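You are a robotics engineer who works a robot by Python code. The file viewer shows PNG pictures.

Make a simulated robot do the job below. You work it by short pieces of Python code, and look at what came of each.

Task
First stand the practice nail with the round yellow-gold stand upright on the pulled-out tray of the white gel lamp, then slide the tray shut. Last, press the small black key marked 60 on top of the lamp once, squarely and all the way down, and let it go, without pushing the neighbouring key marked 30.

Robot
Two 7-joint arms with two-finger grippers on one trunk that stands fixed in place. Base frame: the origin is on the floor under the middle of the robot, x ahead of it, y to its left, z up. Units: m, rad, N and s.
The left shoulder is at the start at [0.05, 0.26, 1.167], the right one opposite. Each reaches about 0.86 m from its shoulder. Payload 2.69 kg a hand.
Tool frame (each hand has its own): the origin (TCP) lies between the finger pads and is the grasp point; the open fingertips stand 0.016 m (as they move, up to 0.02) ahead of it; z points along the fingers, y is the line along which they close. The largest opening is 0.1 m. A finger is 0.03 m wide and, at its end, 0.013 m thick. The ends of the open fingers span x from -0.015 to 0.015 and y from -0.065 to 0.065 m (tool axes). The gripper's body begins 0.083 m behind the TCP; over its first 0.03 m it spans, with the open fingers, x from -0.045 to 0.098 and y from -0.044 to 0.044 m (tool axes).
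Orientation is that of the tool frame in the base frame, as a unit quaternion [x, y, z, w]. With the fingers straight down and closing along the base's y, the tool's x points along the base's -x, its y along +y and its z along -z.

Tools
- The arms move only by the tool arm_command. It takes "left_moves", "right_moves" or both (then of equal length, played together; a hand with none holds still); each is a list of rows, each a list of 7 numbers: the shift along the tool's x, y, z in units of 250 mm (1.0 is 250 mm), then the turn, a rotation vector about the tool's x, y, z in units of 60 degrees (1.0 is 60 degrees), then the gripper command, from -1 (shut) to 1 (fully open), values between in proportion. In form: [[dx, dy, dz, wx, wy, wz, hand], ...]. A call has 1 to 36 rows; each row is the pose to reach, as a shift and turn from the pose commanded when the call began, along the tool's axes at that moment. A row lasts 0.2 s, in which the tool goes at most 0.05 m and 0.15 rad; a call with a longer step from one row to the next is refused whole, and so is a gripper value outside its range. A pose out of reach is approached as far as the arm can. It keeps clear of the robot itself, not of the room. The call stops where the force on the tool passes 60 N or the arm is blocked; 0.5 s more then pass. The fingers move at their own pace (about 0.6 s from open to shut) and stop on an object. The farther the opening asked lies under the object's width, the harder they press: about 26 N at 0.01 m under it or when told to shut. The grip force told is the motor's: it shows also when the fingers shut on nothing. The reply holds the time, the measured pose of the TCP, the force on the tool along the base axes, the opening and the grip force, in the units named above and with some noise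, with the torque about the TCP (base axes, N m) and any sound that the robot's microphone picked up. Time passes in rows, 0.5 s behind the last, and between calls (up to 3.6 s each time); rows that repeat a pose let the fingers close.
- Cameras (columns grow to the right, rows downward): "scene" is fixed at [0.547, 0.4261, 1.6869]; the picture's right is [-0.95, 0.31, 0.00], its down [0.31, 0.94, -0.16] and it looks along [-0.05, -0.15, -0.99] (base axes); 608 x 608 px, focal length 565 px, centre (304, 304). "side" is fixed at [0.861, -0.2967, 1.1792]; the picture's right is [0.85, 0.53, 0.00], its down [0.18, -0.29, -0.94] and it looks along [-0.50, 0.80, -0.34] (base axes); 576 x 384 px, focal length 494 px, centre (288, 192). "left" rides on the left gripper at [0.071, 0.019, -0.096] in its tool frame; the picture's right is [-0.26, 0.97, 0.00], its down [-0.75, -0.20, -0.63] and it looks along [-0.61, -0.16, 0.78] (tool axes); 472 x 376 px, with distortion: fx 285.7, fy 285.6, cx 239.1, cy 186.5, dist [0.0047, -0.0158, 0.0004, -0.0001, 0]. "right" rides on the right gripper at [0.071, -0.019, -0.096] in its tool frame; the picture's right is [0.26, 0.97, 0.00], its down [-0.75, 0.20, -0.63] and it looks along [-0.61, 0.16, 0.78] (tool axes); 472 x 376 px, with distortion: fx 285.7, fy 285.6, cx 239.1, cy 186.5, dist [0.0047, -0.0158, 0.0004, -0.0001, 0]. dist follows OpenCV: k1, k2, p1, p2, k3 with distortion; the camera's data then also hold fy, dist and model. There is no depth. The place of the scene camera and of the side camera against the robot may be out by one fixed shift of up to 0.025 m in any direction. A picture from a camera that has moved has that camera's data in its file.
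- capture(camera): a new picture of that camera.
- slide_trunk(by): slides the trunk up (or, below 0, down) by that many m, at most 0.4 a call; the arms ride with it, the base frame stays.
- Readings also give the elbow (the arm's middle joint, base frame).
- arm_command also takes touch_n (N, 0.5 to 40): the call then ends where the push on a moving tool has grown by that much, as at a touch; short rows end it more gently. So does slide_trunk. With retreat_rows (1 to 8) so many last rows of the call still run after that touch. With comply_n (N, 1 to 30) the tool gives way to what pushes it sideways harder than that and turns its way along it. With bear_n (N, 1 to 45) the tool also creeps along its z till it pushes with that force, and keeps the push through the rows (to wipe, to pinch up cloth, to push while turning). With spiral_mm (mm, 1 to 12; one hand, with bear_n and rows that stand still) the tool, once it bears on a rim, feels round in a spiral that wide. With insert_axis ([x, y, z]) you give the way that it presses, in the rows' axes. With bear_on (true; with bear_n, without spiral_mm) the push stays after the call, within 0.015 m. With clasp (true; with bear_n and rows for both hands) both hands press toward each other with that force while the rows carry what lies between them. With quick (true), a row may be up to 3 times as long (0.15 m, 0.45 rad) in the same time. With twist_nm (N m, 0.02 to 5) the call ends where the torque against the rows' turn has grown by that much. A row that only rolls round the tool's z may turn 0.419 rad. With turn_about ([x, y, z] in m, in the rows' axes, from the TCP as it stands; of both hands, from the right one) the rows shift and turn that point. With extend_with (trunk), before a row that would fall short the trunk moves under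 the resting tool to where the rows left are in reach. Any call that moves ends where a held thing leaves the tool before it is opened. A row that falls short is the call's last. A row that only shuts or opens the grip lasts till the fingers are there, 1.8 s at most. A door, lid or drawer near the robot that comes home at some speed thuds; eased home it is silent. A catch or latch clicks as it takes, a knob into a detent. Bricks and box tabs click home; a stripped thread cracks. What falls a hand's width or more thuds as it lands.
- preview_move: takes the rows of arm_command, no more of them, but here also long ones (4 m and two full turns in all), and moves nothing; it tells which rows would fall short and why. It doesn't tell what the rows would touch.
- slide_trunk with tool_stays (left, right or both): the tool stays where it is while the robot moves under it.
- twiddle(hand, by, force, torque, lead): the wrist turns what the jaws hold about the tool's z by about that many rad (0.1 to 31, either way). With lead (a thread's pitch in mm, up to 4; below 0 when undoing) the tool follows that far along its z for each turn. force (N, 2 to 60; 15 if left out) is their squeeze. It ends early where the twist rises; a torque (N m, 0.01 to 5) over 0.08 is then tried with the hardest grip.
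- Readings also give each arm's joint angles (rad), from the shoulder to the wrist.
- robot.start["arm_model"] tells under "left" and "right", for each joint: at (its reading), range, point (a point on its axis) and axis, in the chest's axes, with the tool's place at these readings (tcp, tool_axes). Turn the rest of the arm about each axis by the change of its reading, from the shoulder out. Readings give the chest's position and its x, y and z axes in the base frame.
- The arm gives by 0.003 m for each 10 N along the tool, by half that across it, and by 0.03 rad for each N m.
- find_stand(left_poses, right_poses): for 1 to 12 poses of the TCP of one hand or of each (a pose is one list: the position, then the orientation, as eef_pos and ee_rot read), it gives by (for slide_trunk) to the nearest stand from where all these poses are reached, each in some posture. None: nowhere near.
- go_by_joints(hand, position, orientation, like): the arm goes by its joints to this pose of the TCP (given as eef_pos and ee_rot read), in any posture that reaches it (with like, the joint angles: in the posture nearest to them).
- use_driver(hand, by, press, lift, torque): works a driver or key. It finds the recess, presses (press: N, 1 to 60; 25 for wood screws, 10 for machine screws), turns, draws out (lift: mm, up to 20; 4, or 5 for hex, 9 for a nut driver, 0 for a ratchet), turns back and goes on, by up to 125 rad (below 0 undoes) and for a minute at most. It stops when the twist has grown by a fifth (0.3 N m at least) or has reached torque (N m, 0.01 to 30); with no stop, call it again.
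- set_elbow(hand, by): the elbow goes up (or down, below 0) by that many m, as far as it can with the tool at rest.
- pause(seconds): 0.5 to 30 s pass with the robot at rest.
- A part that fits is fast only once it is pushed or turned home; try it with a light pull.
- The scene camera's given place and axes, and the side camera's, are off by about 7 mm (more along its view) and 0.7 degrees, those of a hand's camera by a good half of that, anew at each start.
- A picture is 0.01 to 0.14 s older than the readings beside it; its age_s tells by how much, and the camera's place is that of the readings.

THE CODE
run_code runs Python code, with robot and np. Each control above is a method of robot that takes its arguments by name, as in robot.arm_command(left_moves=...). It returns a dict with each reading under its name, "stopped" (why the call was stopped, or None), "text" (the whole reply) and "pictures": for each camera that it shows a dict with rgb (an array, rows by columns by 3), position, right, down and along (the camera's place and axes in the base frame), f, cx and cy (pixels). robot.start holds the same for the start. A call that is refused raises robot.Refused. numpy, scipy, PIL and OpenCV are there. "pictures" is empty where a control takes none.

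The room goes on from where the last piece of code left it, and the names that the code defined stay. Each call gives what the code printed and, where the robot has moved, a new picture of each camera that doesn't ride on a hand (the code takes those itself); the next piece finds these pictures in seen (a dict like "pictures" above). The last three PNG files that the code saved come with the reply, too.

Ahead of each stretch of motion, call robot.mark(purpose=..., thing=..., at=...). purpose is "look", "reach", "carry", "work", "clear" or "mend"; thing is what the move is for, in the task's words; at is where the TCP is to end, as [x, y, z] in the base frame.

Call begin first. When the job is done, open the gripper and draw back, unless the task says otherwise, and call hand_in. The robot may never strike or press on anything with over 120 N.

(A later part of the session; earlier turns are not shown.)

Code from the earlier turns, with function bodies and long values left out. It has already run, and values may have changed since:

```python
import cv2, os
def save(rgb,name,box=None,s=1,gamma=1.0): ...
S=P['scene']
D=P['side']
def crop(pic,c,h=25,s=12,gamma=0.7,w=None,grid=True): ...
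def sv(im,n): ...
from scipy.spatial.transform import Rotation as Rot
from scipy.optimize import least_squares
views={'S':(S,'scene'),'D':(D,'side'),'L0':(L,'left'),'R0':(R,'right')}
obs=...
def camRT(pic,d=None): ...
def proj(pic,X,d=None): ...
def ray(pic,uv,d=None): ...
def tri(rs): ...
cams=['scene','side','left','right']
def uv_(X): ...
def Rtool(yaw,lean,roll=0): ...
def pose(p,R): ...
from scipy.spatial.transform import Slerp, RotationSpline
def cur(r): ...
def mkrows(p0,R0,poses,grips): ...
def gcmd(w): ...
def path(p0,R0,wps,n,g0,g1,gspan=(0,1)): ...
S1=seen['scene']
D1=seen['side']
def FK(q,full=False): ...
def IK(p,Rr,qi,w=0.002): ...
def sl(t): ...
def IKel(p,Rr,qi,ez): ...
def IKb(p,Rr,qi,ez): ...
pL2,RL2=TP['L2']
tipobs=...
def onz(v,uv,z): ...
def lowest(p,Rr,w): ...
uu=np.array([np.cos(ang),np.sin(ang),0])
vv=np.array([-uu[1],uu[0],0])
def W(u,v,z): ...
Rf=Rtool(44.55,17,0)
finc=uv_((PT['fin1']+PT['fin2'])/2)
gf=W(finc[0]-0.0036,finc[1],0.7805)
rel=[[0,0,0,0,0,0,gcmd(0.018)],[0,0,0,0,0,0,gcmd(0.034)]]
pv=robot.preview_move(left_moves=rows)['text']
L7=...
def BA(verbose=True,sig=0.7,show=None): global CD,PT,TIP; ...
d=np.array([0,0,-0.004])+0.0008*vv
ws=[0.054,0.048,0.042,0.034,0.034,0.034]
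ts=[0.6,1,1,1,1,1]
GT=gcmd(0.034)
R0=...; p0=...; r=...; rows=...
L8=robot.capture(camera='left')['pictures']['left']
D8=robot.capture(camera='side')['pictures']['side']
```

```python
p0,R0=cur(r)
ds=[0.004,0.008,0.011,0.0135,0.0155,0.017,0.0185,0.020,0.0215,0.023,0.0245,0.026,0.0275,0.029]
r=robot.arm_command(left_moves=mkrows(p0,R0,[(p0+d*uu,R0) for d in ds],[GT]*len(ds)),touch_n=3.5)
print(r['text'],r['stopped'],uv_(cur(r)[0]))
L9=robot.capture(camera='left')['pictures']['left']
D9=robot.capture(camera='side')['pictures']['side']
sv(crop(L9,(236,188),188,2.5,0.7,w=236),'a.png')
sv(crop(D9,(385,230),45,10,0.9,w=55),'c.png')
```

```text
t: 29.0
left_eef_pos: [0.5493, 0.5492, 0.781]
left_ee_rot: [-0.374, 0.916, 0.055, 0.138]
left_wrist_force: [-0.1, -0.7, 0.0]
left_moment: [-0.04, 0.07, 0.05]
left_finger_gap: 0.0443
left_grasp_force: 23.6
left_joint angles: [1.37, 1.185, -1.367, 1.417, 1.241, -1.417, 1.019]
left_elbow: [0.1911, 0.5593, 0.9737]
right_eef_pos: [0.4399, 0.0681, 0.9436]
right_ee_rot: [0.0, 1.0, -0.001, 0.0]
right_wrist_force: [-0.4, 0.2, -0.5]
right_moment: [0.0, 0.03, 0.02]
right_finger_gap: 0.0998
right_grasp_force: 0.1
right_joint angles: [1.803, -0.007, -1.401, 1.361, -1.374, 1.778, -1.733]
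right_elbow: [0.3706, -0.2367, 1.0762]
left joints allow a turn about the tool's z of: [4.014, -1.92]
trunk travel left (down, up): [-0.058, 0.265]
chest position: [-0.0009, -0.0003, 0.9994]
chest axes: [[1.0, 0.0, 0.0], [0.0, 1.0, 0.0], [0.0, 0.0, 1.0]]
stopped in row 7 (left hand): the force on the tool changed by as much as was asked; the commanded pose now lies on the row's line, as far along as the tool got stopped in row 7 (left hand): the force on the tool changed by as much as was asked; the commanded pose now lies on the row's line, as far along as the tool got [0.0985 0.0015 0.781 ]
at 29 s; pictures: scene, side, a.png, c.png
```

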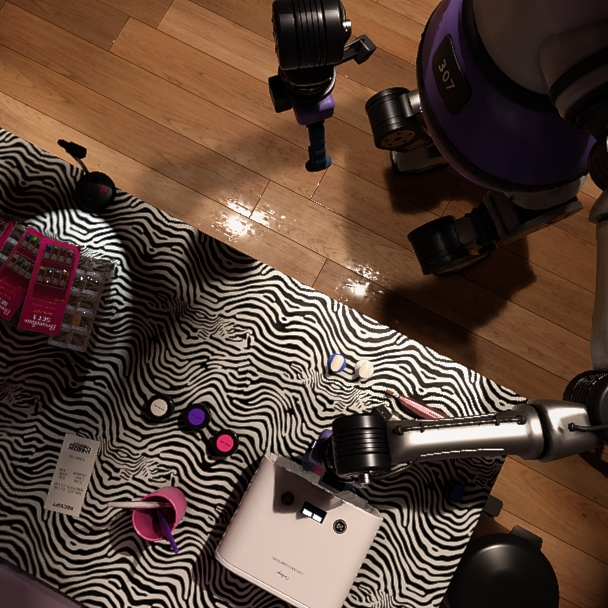

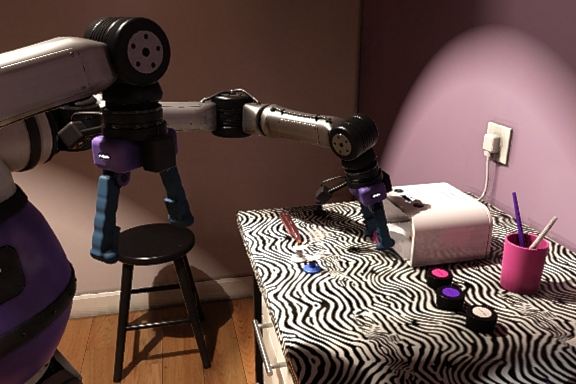

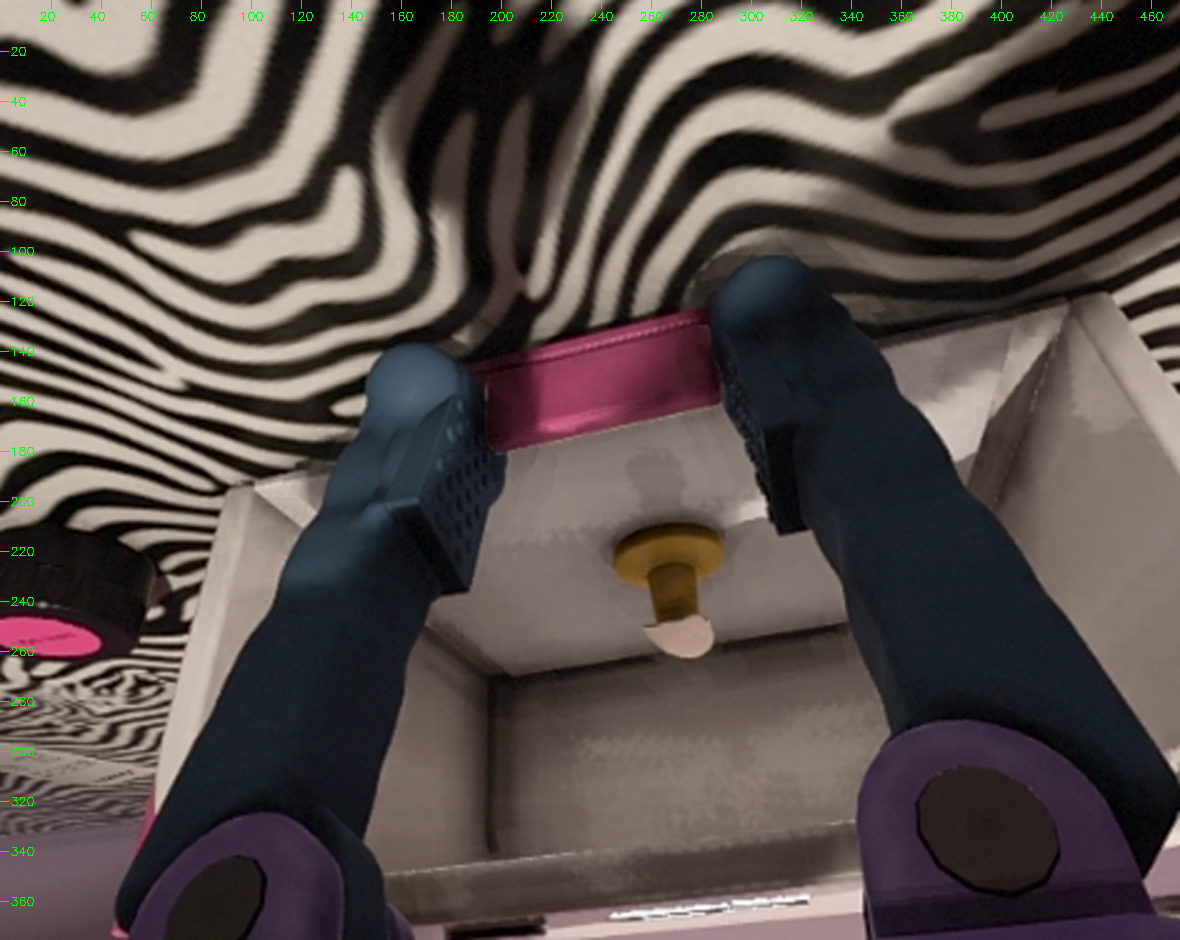

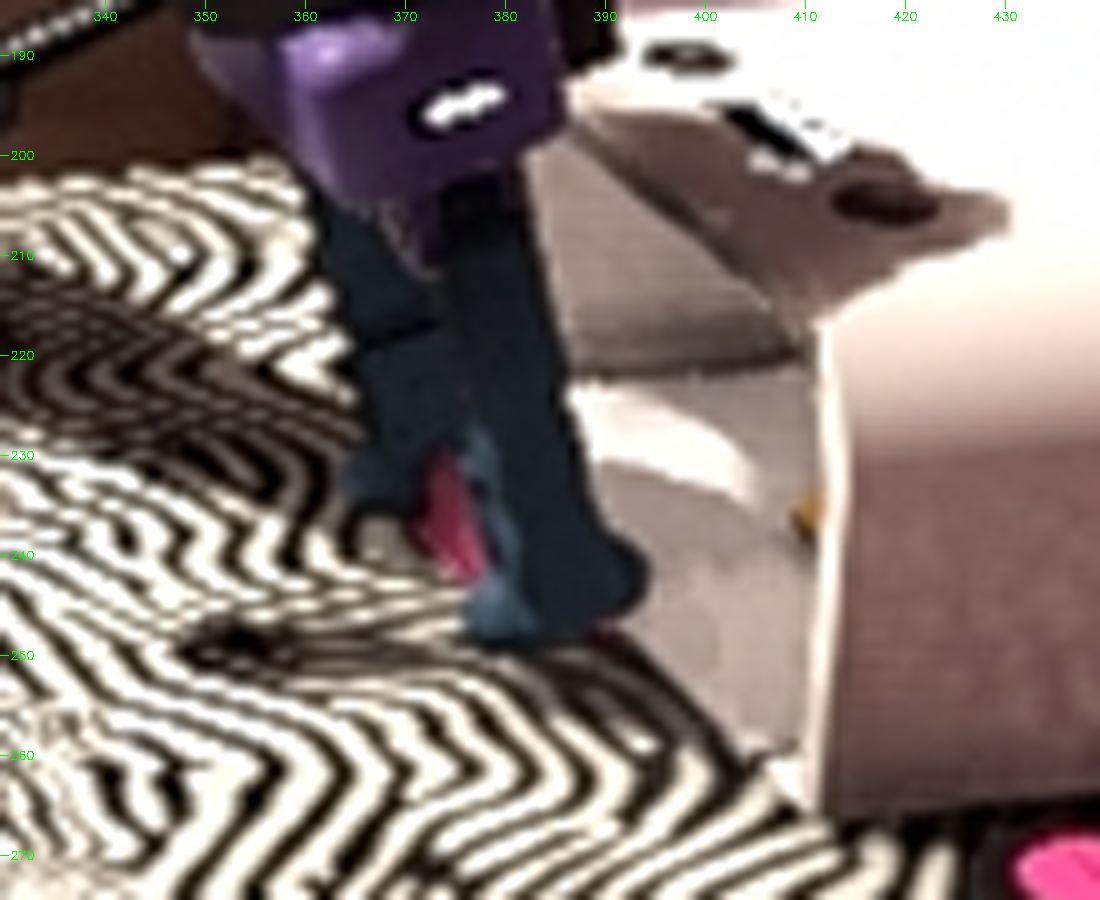

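```python
sv(np.hstack([crop(L9,(110,195),25,11,0.7),crop(L9,(418,127),25,11,0.7)]),'a.png')
S9=robot.capture(camera='scene')['pictures']['scene']
def shift(a,b,box):
    x0,y0,x1,y1=box
    A=cv2.cvtColor(np.asarray(a['rgb']),cv2.COLOR_RGB2GRAY).astype(np.float32)[y0:y1,x0:x1]
    B=cv2.cvtColor(np.asarray(b['rgb']),cv2.COLOR_RGB2GRAY).astype(np.float32)[y0:y1,x0:x1]
    M=np.eye(2,3,dtype=np.float32)
    cc,M=cv2.findTransformECC(A,B,M,cv2.MOTION_TRANSLATION,(3,100,1e-5),None,1)
    return M[:,2],cc
print('lamp logo',shift(S1,S9,(268,552,308,584)),'keyB',shift(S1,S9,(330,516,350,536)),'table',shift(S1,S9,(60,380,120,420)))
print('side',shift(D8,D9,(390,185,405,194)),shift(D1,D9,(390,185,405,194)))
views['L9']=(L9,'left')
for uv in ((114,190),(406,126),(101,194),(426,119)): print(uv,uv_(onz('L9',uv,0.757)),uv_(onz('L9',uv,0.753)))
```

```text
Traceback (most recent call last):
  File "code25", line 11, in <module>
    print('lamp logo',shift(S1,S9,(268,552,308,584)),'keyB',shift(S1,S9,(330,516,350,536)),'table',shift(S1,S9,(60,380,120,420)))
                      ~~~~~^^^^^^^^^^^^^^^^^^^^^^^^^
  File "code25", line 9, in shift
    cc,M=cv2.findTransformECC(A,B,M,cv2.MOTION_TRANSLATION,(3,100,1e-5),None,1)
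         ~~~~~~~~~~~~~~~~~~~~^^^^^^^^^^^^^^^^^^^^^^^^^^^^^^^^^^^^^^^^^^^^^^^^^^
cv2.error: OpenCV(4.12.0) /io/opencv/modules/video/src/ecc.cpp:589: error: (-7:Iterations do not converge) The algorithm stopped before its convergence. The correlation is going to be minimized. Images may be uncorrelated or non-overlapped in function 'findTransformECC'
at 29 s; pictures: a.png
```

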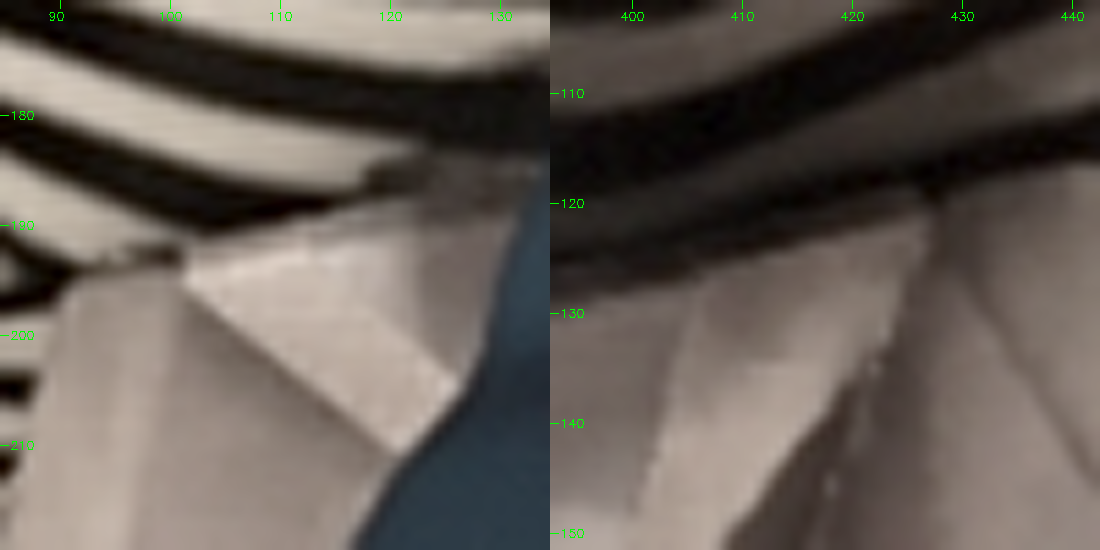

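```python
def cen(pic,c,h=9):
    G=cv2.cvtColor(np.asarray(pic['rgb']),cv2.COLOR_RGB2GRAY).astype(float)
    x0,y0=int(round(c[0]))-h,int(round(c[1]))-h; A=G[y0:y0+2*h+1,x0:x0+2*h+1]
    w=np.clip(np.percentile(A,85)*0.8-A,0,None); yy,xx=np.mgrid[:2*h+1,:2*h+1]
    return np.array([x0+(w*xx).sum()/w.sum(),y0+(w*yy).sum()/w.sum()])
print('keyB scene',cen(S1,(340,526)),cen(S9,(340,526)))
Rk=Rtool(48,10,-9); print('tilt',np.degrees(np.arccos(-Rk.as_matrix()[2,2])))
sph=np.array([0.0082,0.009,0.0128]); rs_=0.0078
keyA=PT['keyA']+0.001*uu; keyA[2]=0.848
def tcp_for(pt,Rr): return pt+[0,0,rs_]-Rr.apply(sph)
touchp=tcp_for(keyA,Rk); hov=touchp+[0,0,0.028]
print(touchp,uv_(touchp))
p0,R0=cur(r)
rel=[[0,0,0,0,0,0,gcmd(0.05)],[0,0,0,0,0,0,gcmd(0.058)]]
sk=Slerp([0,1],Rot.concatenate([R0,Rk]))
rows=rel+path(p0,R0,[(W(0.083,0,0.812),R0),(W(0.082,-0.008,0.868),sk(0.3)),(W(0.112,-0.028,0.899),sk(0.75)),(hov,Rk)],13,gcmd(0.058),-1,(0.3,0.85))
pv=robot.preview_move(left_moves=rows)['text']; print(pv)
print(robot.preview_move(left_moves=rows+mkrows(p0,R0,[(touchp-[0,0,0.008],Rk)],[-1]))['text'])
if 'every row' in pv:
    robot.mark(purpose='reach',thing='small black key marked 60 on top of the lamp',at=[float(x) for x in hov])
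    r=robot.arm_command(left_moves=rows)
    print(r['text'][:330],r['stopped'],r['chest position'])
    L10=robot.capture(camera='left')['pictures']['left']; views['L10']=(L10,'left')
    D10=robot.capture(camera='side')['pictures']['side']
    cA=proj(L10,keyA,CD['left']); cB=proj(L10,PT['keyB'],CD['left']); print(cA,cB)
    sv(crop(L10,(236,188),188,2.5,0.8,w=236),'a.png')
    sv(np.hstack([np.rot90(crop(L10,cB,28,10,0.6,grid=False),2),np.rot90(crop(L10,cA,28,10,0.6,grid=False),2)]),'b.png')
    sv(crop(D10,(400,215),55,8,0.9,w=60),'c.png')
```

```text
keyB scene [339.7414 526.0384] [339.3559 526.0718]
tilt 13.422909883075013
[0.63   0.561  0.8711] [ 0.1642 -0.0468  0.8711]
max step 0.023 m 0.041 rad
every row is in reach
every row is in reach
t: 32.9
left_eef_pos: [0.6303, 0.5617, 0.8978]
left_ee_rot: [-0.399, 0.909, -0.035, 0.112]
left_wrist_force: [-0.4, 0.0, 0.1]
left_moment: [-0.01, -0.01, -0.03]
left_finger_gap: 0.0
left_grasp_force: 24.5
left_joint angles: [1.593, 0.871, -1.218, 0.787, 1.314, -1.602, 0.709]
left_elbow: [0.2766, 0.5003, 1.0145]
right_eef_pos: [0 None [0.001, -0.0002, 1.0046]
[258.9971  92.0642] [448.6364  59.6873]
at 33 s; pictures: scene, side, a.png, b.png, c.png
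```

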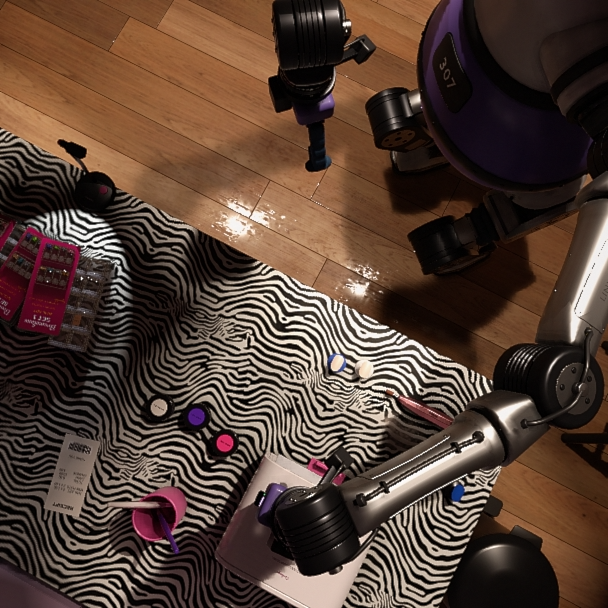

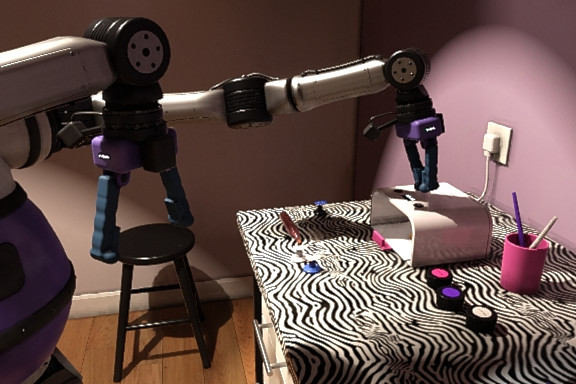

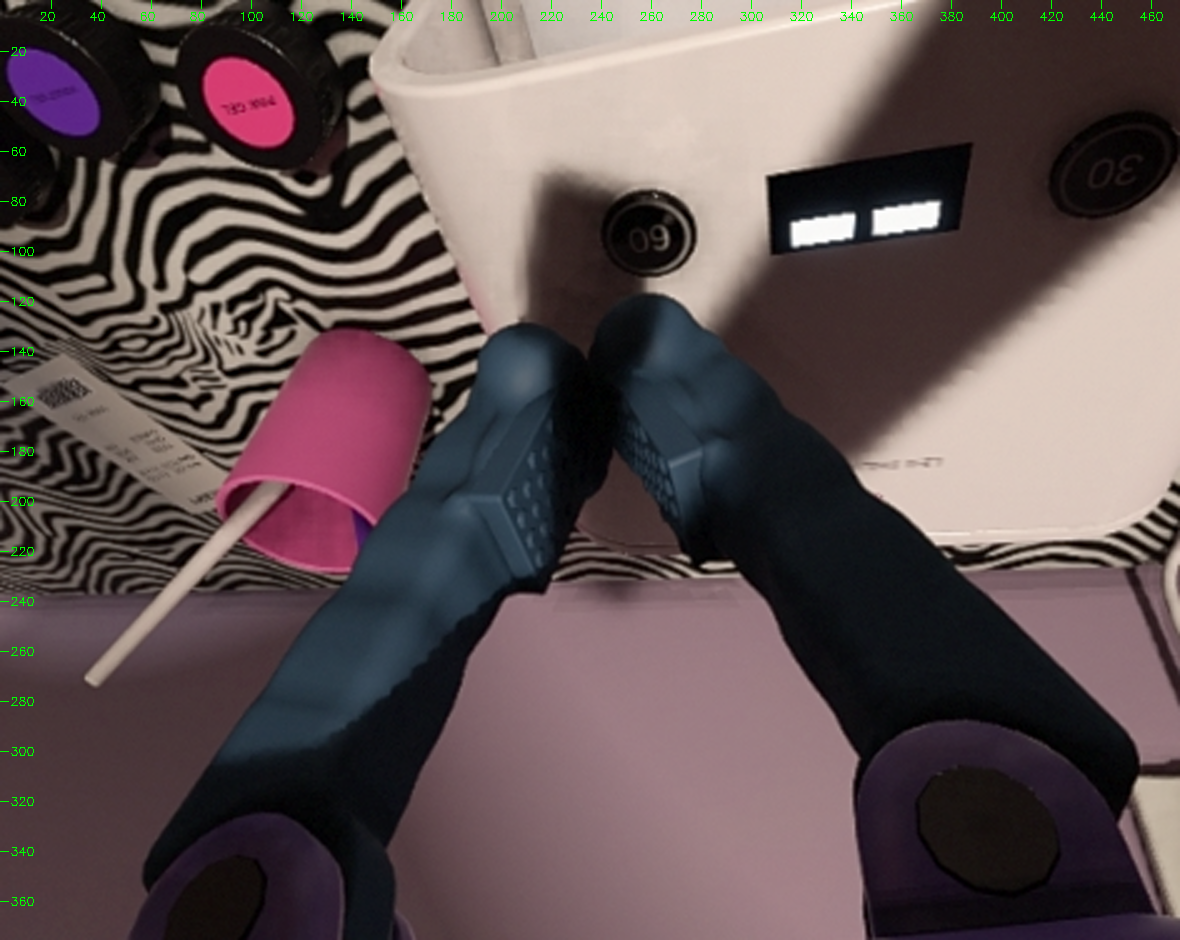

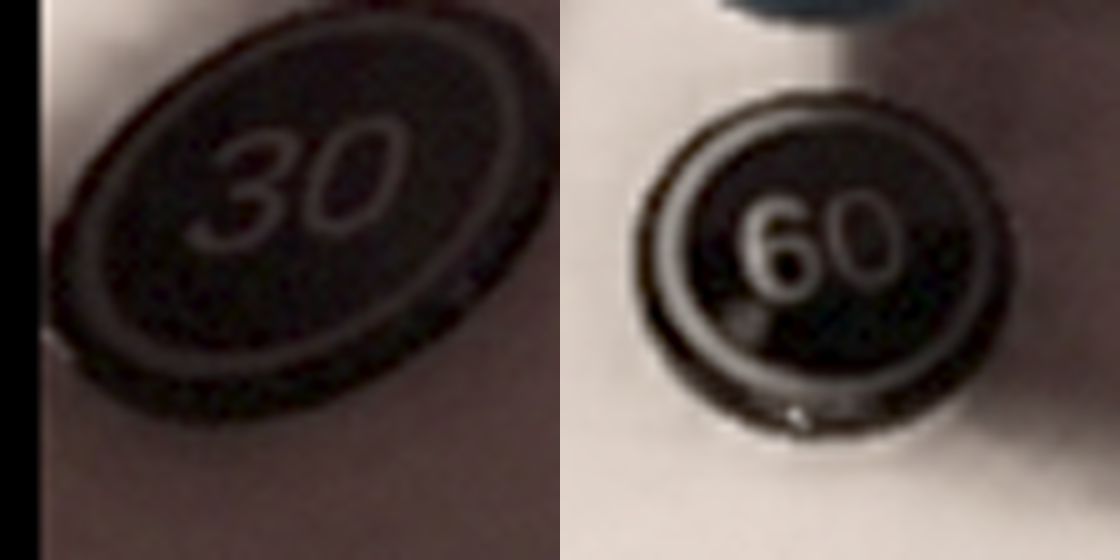

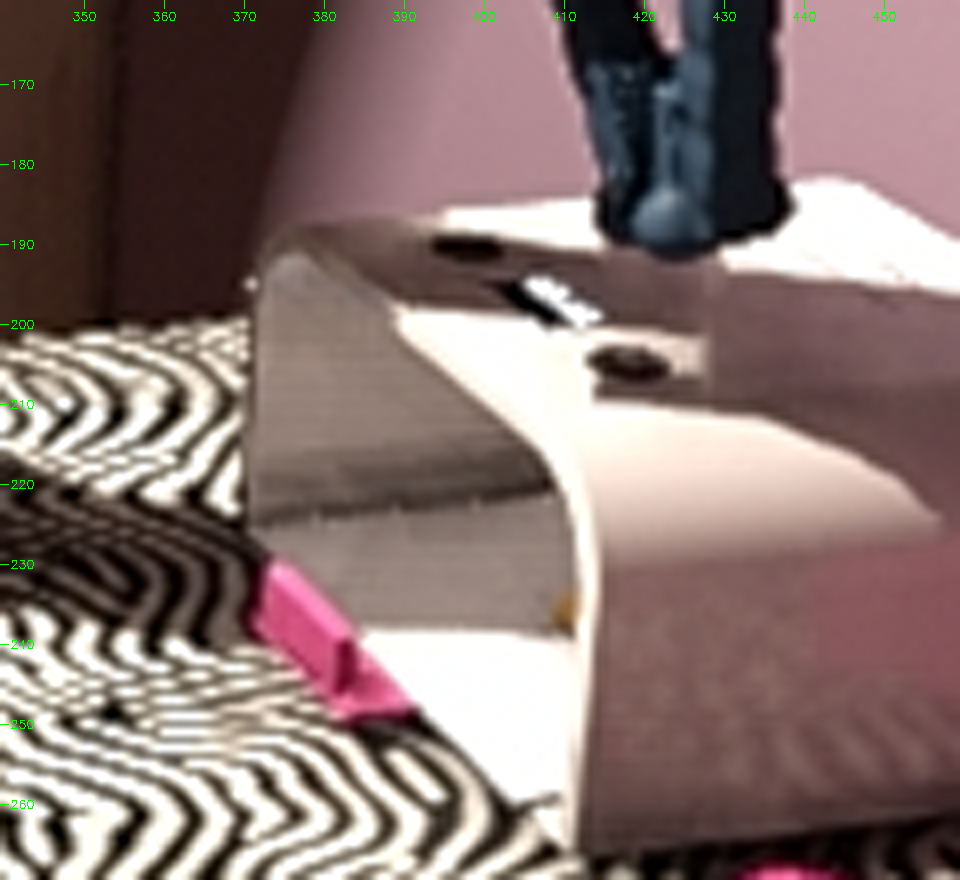

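```python
p0,R0=cur(r)
sc=p0+R0.apply(sph)
print('sphere px',proj(L10,sc,CD['left']),'other',proj(L10,p0+R0.apply(sph*[1,-1,1]),CD['left']))
pr,dr=ray(L10,(258.7,94.3),CD['left'])
for z in (0.846,0.847,0.848,0.849,0.850):
    K=pr+dr*(z-pr[2])/dr[2]
    pb,db=ray(L10,(445,66.3),CD['left']); KB=pb+db*(z-pb[2])/db[2]
    print(z,K,'key-sphere uv',(K-sc)@uu,(K-sc)@vv,'gap',sc[2]-rs_-z,'AB',np.linalg.norm(K-KB))
print('AB before',np.linalg.norm(PT['keyA']-PT['keyB']))
print('side: sphere',proj(D10,sc,CD['side']),'other',proj(D10,p0+R0.apply(sph*[1,-1,1]),CD['side']),'key',proj(D10,keyA,CD['side']))
im=crop(L10,(245,125),55,9,0.6)
for s_ in (1,-1):
    c_=p0+R0.apply(sph*[1,s_,1]); u_=proj(L10,c_,CD['left']); rad=285.7*rs_/np.linalg.norm(c_-pr)
    cv2.circle(im,(int((u_[0]-190+.5)*9),int((u_[1]-70+.5)*9)),int(rad*9),(0,255,0),1)
for h in np.arange(0,0.03,0.005):
    u_=proj(L10,sc-[0,0,rs_+h],CD['left']); cv2.circle(im,(int((u_[0]-190+.5)*9),int((u_[1]-70+.5)*9)),3,(255,0,0),-1)
sv(im,'a.png'); sv(crop(D10,(422,195),20,22,0.7),'b.png')
```

```text
sphere px [255.0984 139.4895] other [215.116  148.7395]
0.846 [0.6234 0.5627 0.846 ] key-sphere uv 0.0017809226725003075 -0.0010015125241017587 gap 0.028732959386580603 AB 0.0838887249132734
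0.847 [0.6228 0.5623 0.847 ] key-sphere uv 0.0011426990344898342 -0.0008310680291569112 gap 0.027732959386580602 AB 0.08323802326131835
0.848 [0.6222 0.562  0.848 ] key-sphere uv 0.0005044753964795182 -0.0006606235342120623 gap 0.0267329593865806 AB 0.08258732160936323
0.849 [0.6217 0.5617 0.849 ] key-sphere uv -0.00013374824153079796 -0.0004901790392672135 gap 0.0257329593865806 AB 0.0819366199574082
0.85 [0.6211 0.5614 0.85  ] key-sphere uv -0.0007719718795411919 -0.00031973454432244385 gap 0.0247329593865806 AB 0.08128591830545315
AB before 0.08387796868778066
side: sphere [419.8248 186.2563] other [424.9006 187.9393] key [417.8552 203.8659]
at 33 s; pictures: a.png, b.png
```

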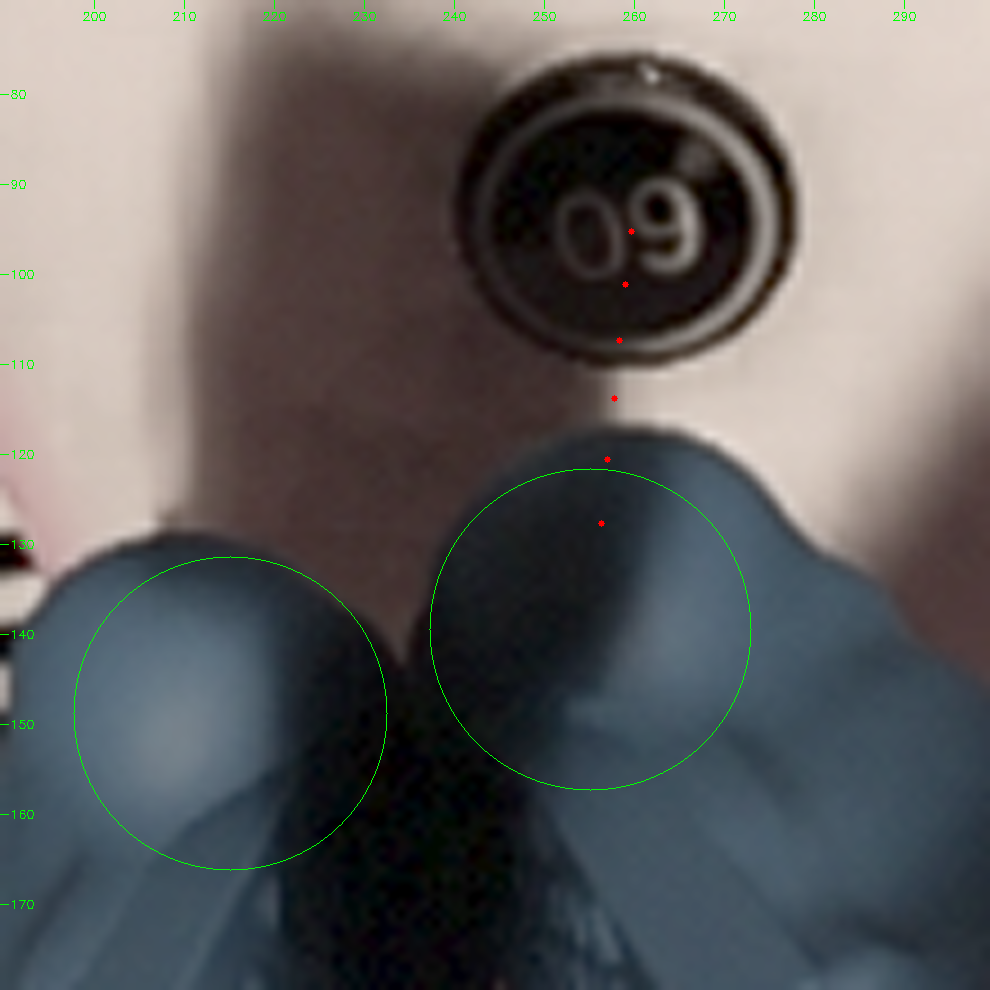

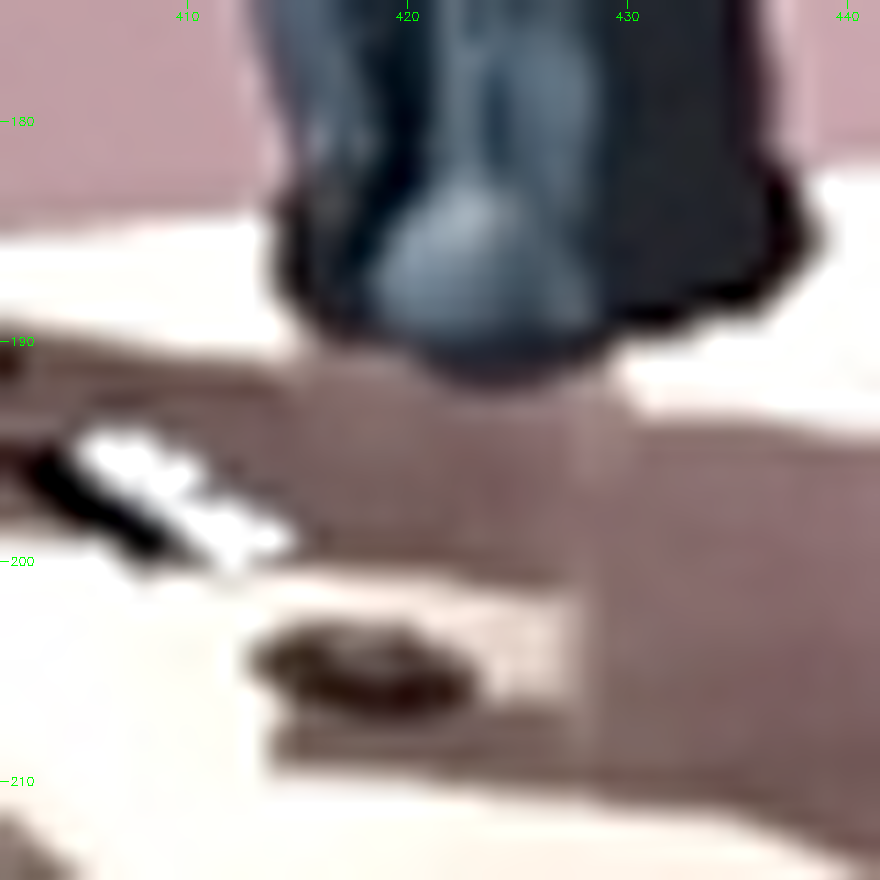

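```python
p0,R0=cur(r)
lat=0.002*uu-0.002*vv
dz=[0.005,0.010,0.015,0.019,0.022,0.024]+list(np.arange(0.0254,0.0421,0.0014))
ps=[p0+lat*min(1,(i+1)/3)-[0,0,d] for i,d in enumerate(dz)]
ps+=[ps[-1]+[0,0,h] for h in (0.008,0.022,0.035)]
rows=mkrows(p0,R0,[(p,R0) for p in ps],[-1]*len(ps)); print(len(rows))
pv=robot.preview_move(left_moves=rows)['text']; print(pv)
if 'every row' in pv:
    robot.mark(purpose='work',thing='small black key marked 60 on top of the lamp',at=[float(x) for x in p0+lat-[0,0,0.030]])
    r=robot.arm_command(left_moves=rows,touch_n=11,retreat_rows=3)
    print(r['text'],r['stopped'])
    L11=robot.capture(camera='left')['pictures']['left']
    D11=robot.capture(camera='side')['pictures']['side']
    sv(crop(L11,(236,188),188,2.5,0.8,w=236),'a.png')
    sv(crop(D11,(400,215),55,8,0.9,w=60),'c.png')
```

```text
21
every row is in reach
t: 38.0
left_eef_pos: [0.6326, 0.5602, 0.9004]
left_ee_rot: [-0.399, 0.91, -0.035, 0.111]
left_wrist_force: [0.8, -0.8, -0.7]
left_moment: [-0.01, -0.01, -0.01]
left_finger_gap: 0.0
left_grasp_force: 24.0
left_joint angles: [1.593, 0.852, -1.194, 0.759, 1.292, -1.614, 0.696]
left_elbow: [0.2793, 0.495, 1.0182]
right_eef_pos: [0.4397, 0.0681, 0.9437]
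right_ee_rot: [0.0, 1.0, -0.001, 0.0]
right_wrist_force: [-0.3, -0.1, -1.1]
right_moment: [0.0, 0.0, -0.02]
right_finger_gap: 0.0998
right_grasp_force: 0.0
right_joint angles: [1.794, -0.005, -1.408, 1.368, -1.379, 1.772, -1.731]
right_elbow: [0.3714, -0.2369, 1.0806]
left joints allow a turn about the tool's z of: [3.665, -2.269]
a touch in row 18; it went on from row 19
trunk travel left (down, up): [-0.063, 0.26]
chest position: [0.0009, -0.0002, 1.0046]
chest axes: [[1.0, 0.0, 0.0001], [0.0, 1.0, 0.0], [-0.0001, 0.0, 1.0]]
heard: click None
at 38 s; pictures: scene, side, a.png, c.png
```

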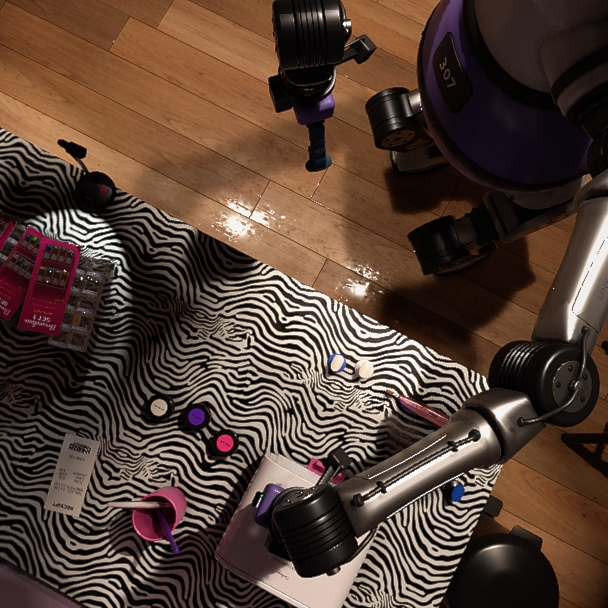

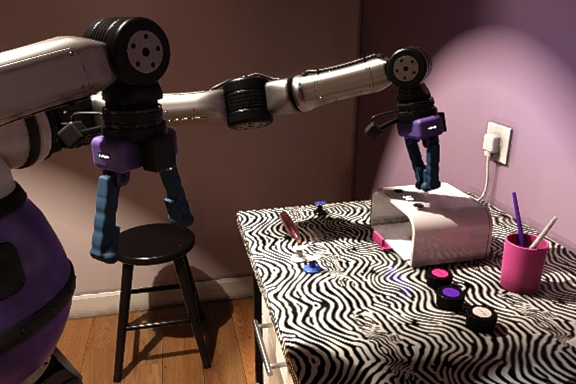

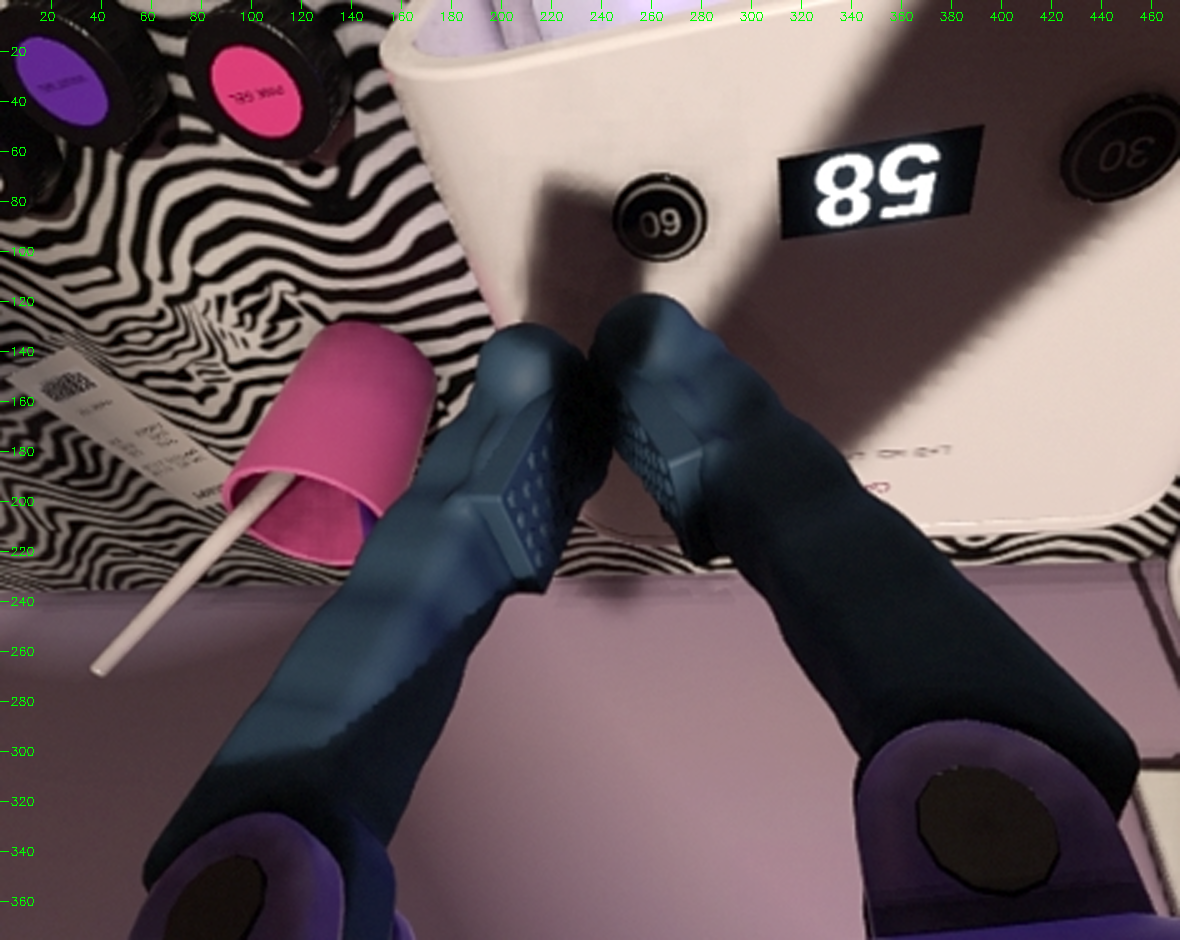

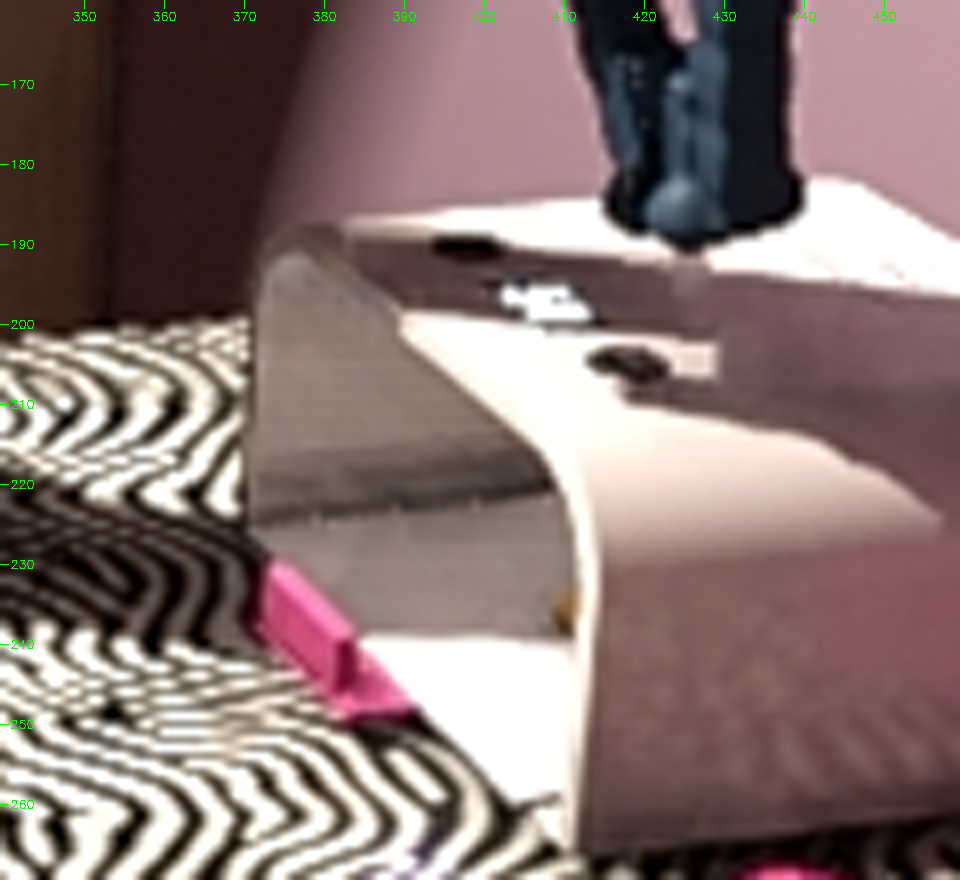

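```python
p0,R0=cur(r)
Re=Rtool(40,14,0); endp=W(-0.06,0.0,0.905)
rows=path(p0,R0,[(W(0.09,-0.03,0.922),Slerp([0,1],Rot.concatenate([R0,Re]))(0.4)),(endp,Re)],9,-1,1,(0.15,0.9))
pv=robot.preview_move(left_moves=rows)['text']; print(pv)
if 'every row' in pv:
    robot.mark(purpose='clear',thing='white gel lamp',at=[float(x) for x in endp])
    r=robot.arm_command(left_moves=rows)
    print(r['text'][:300],r['stopped'])
    L12=robot.capture(camera='left')['pictures']['left']
    S12=robot.capture(camera='scene')['pictures']['scene']
    sv(crop(L12,(236,188),188,2.5,0.8,w=236),'a.png')
    sv(np.hstack([crop(S,(310,450),158,2,0.7,w=180,grid=False),crop(S12,(310,450),158,2,0.7,w=180,grid=False)]),'b.png')
```

```text
max step 0.034 m 0.030 rad
every row is in reach
t: 40.2
left_eef_pos: [0.4383, 0.4376, 0.9041]
left_ee_rot: [-0.342, 0.931, 0.043, 0.116]
left_wrist_force: [0.0, -0.3, -0.4]
left_moment: [-0.01, -0.02, -0.03]
left_finger_gap: 0.0997
left_grasp_force: 0.1
left_joint angles: [1.449, 1.332, -1.133, 1.984, 1.424, -1.813, 1.297]
left_elbow: [0.1488, 0 None
at 40 s; pictures: scene, side, a.png, b.png
```

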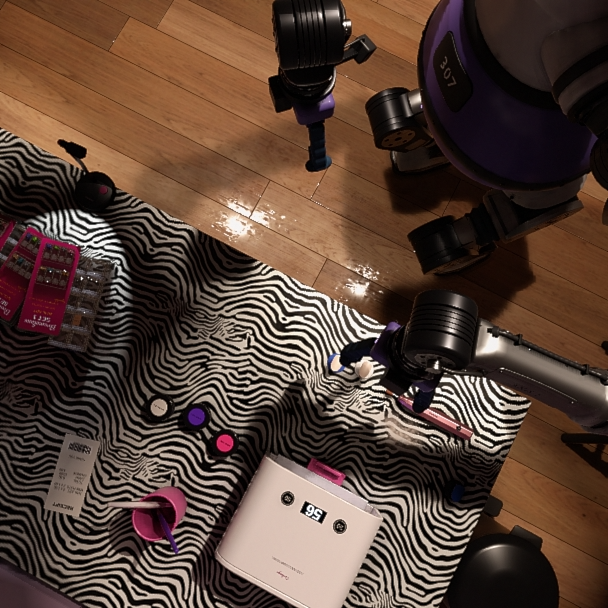

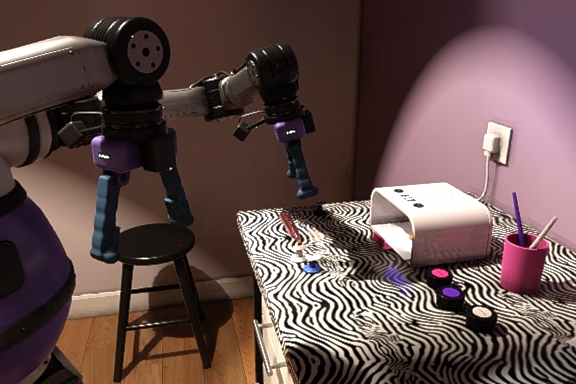

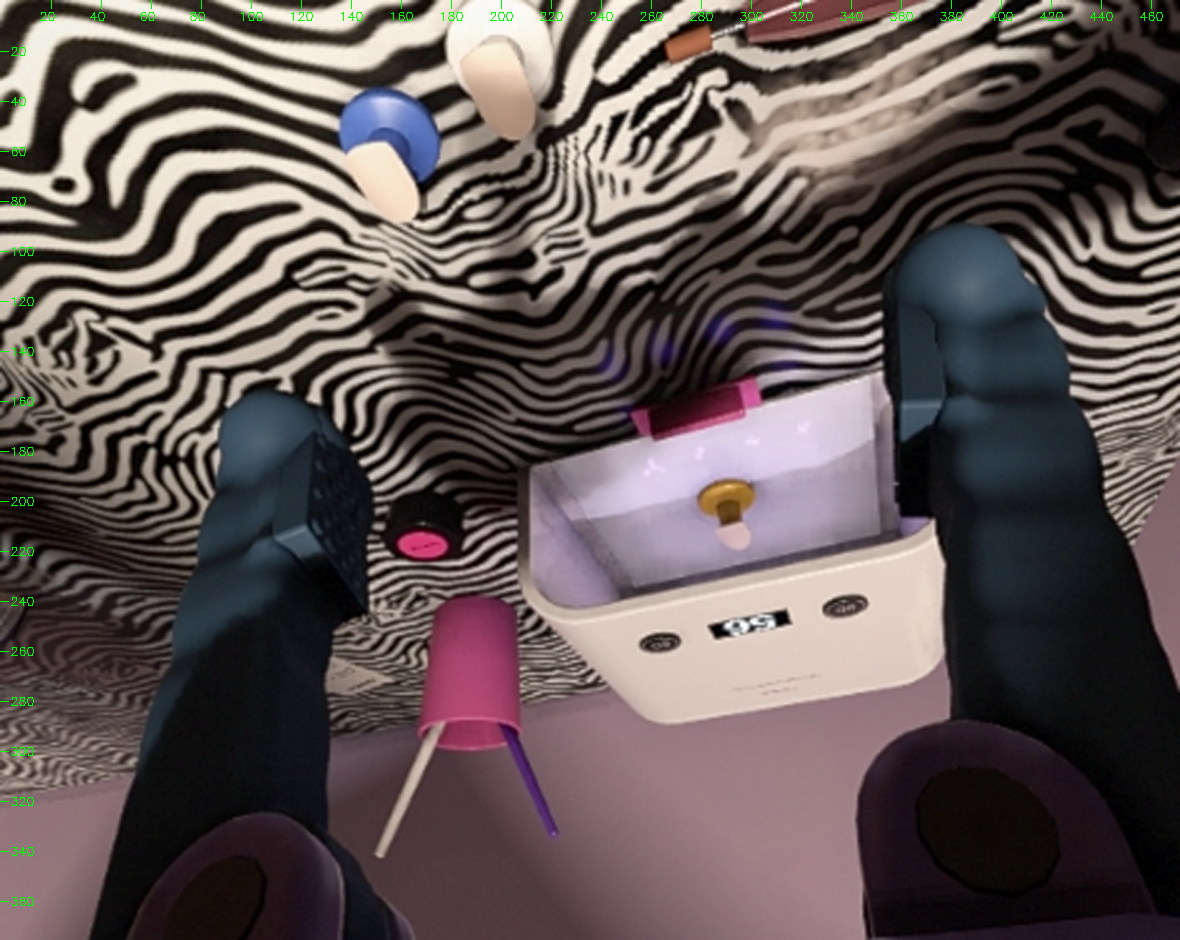

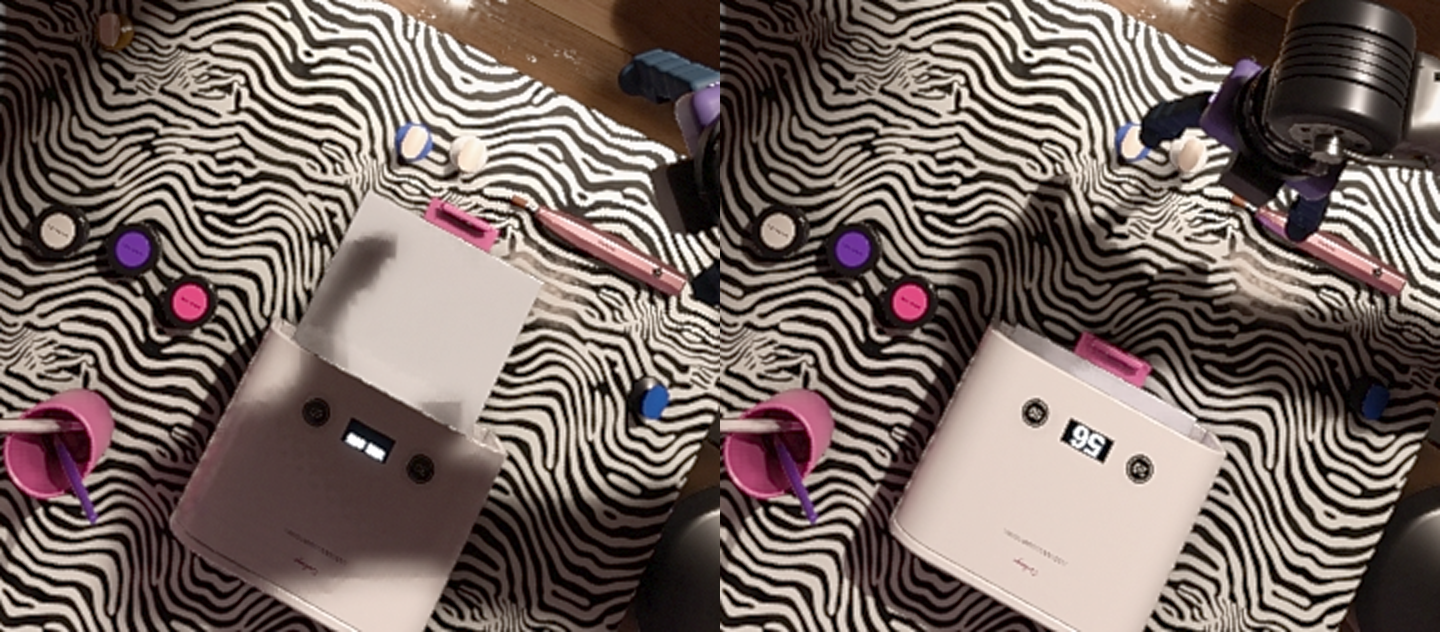

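Request:
hand_in()

```text
Handed in.
```

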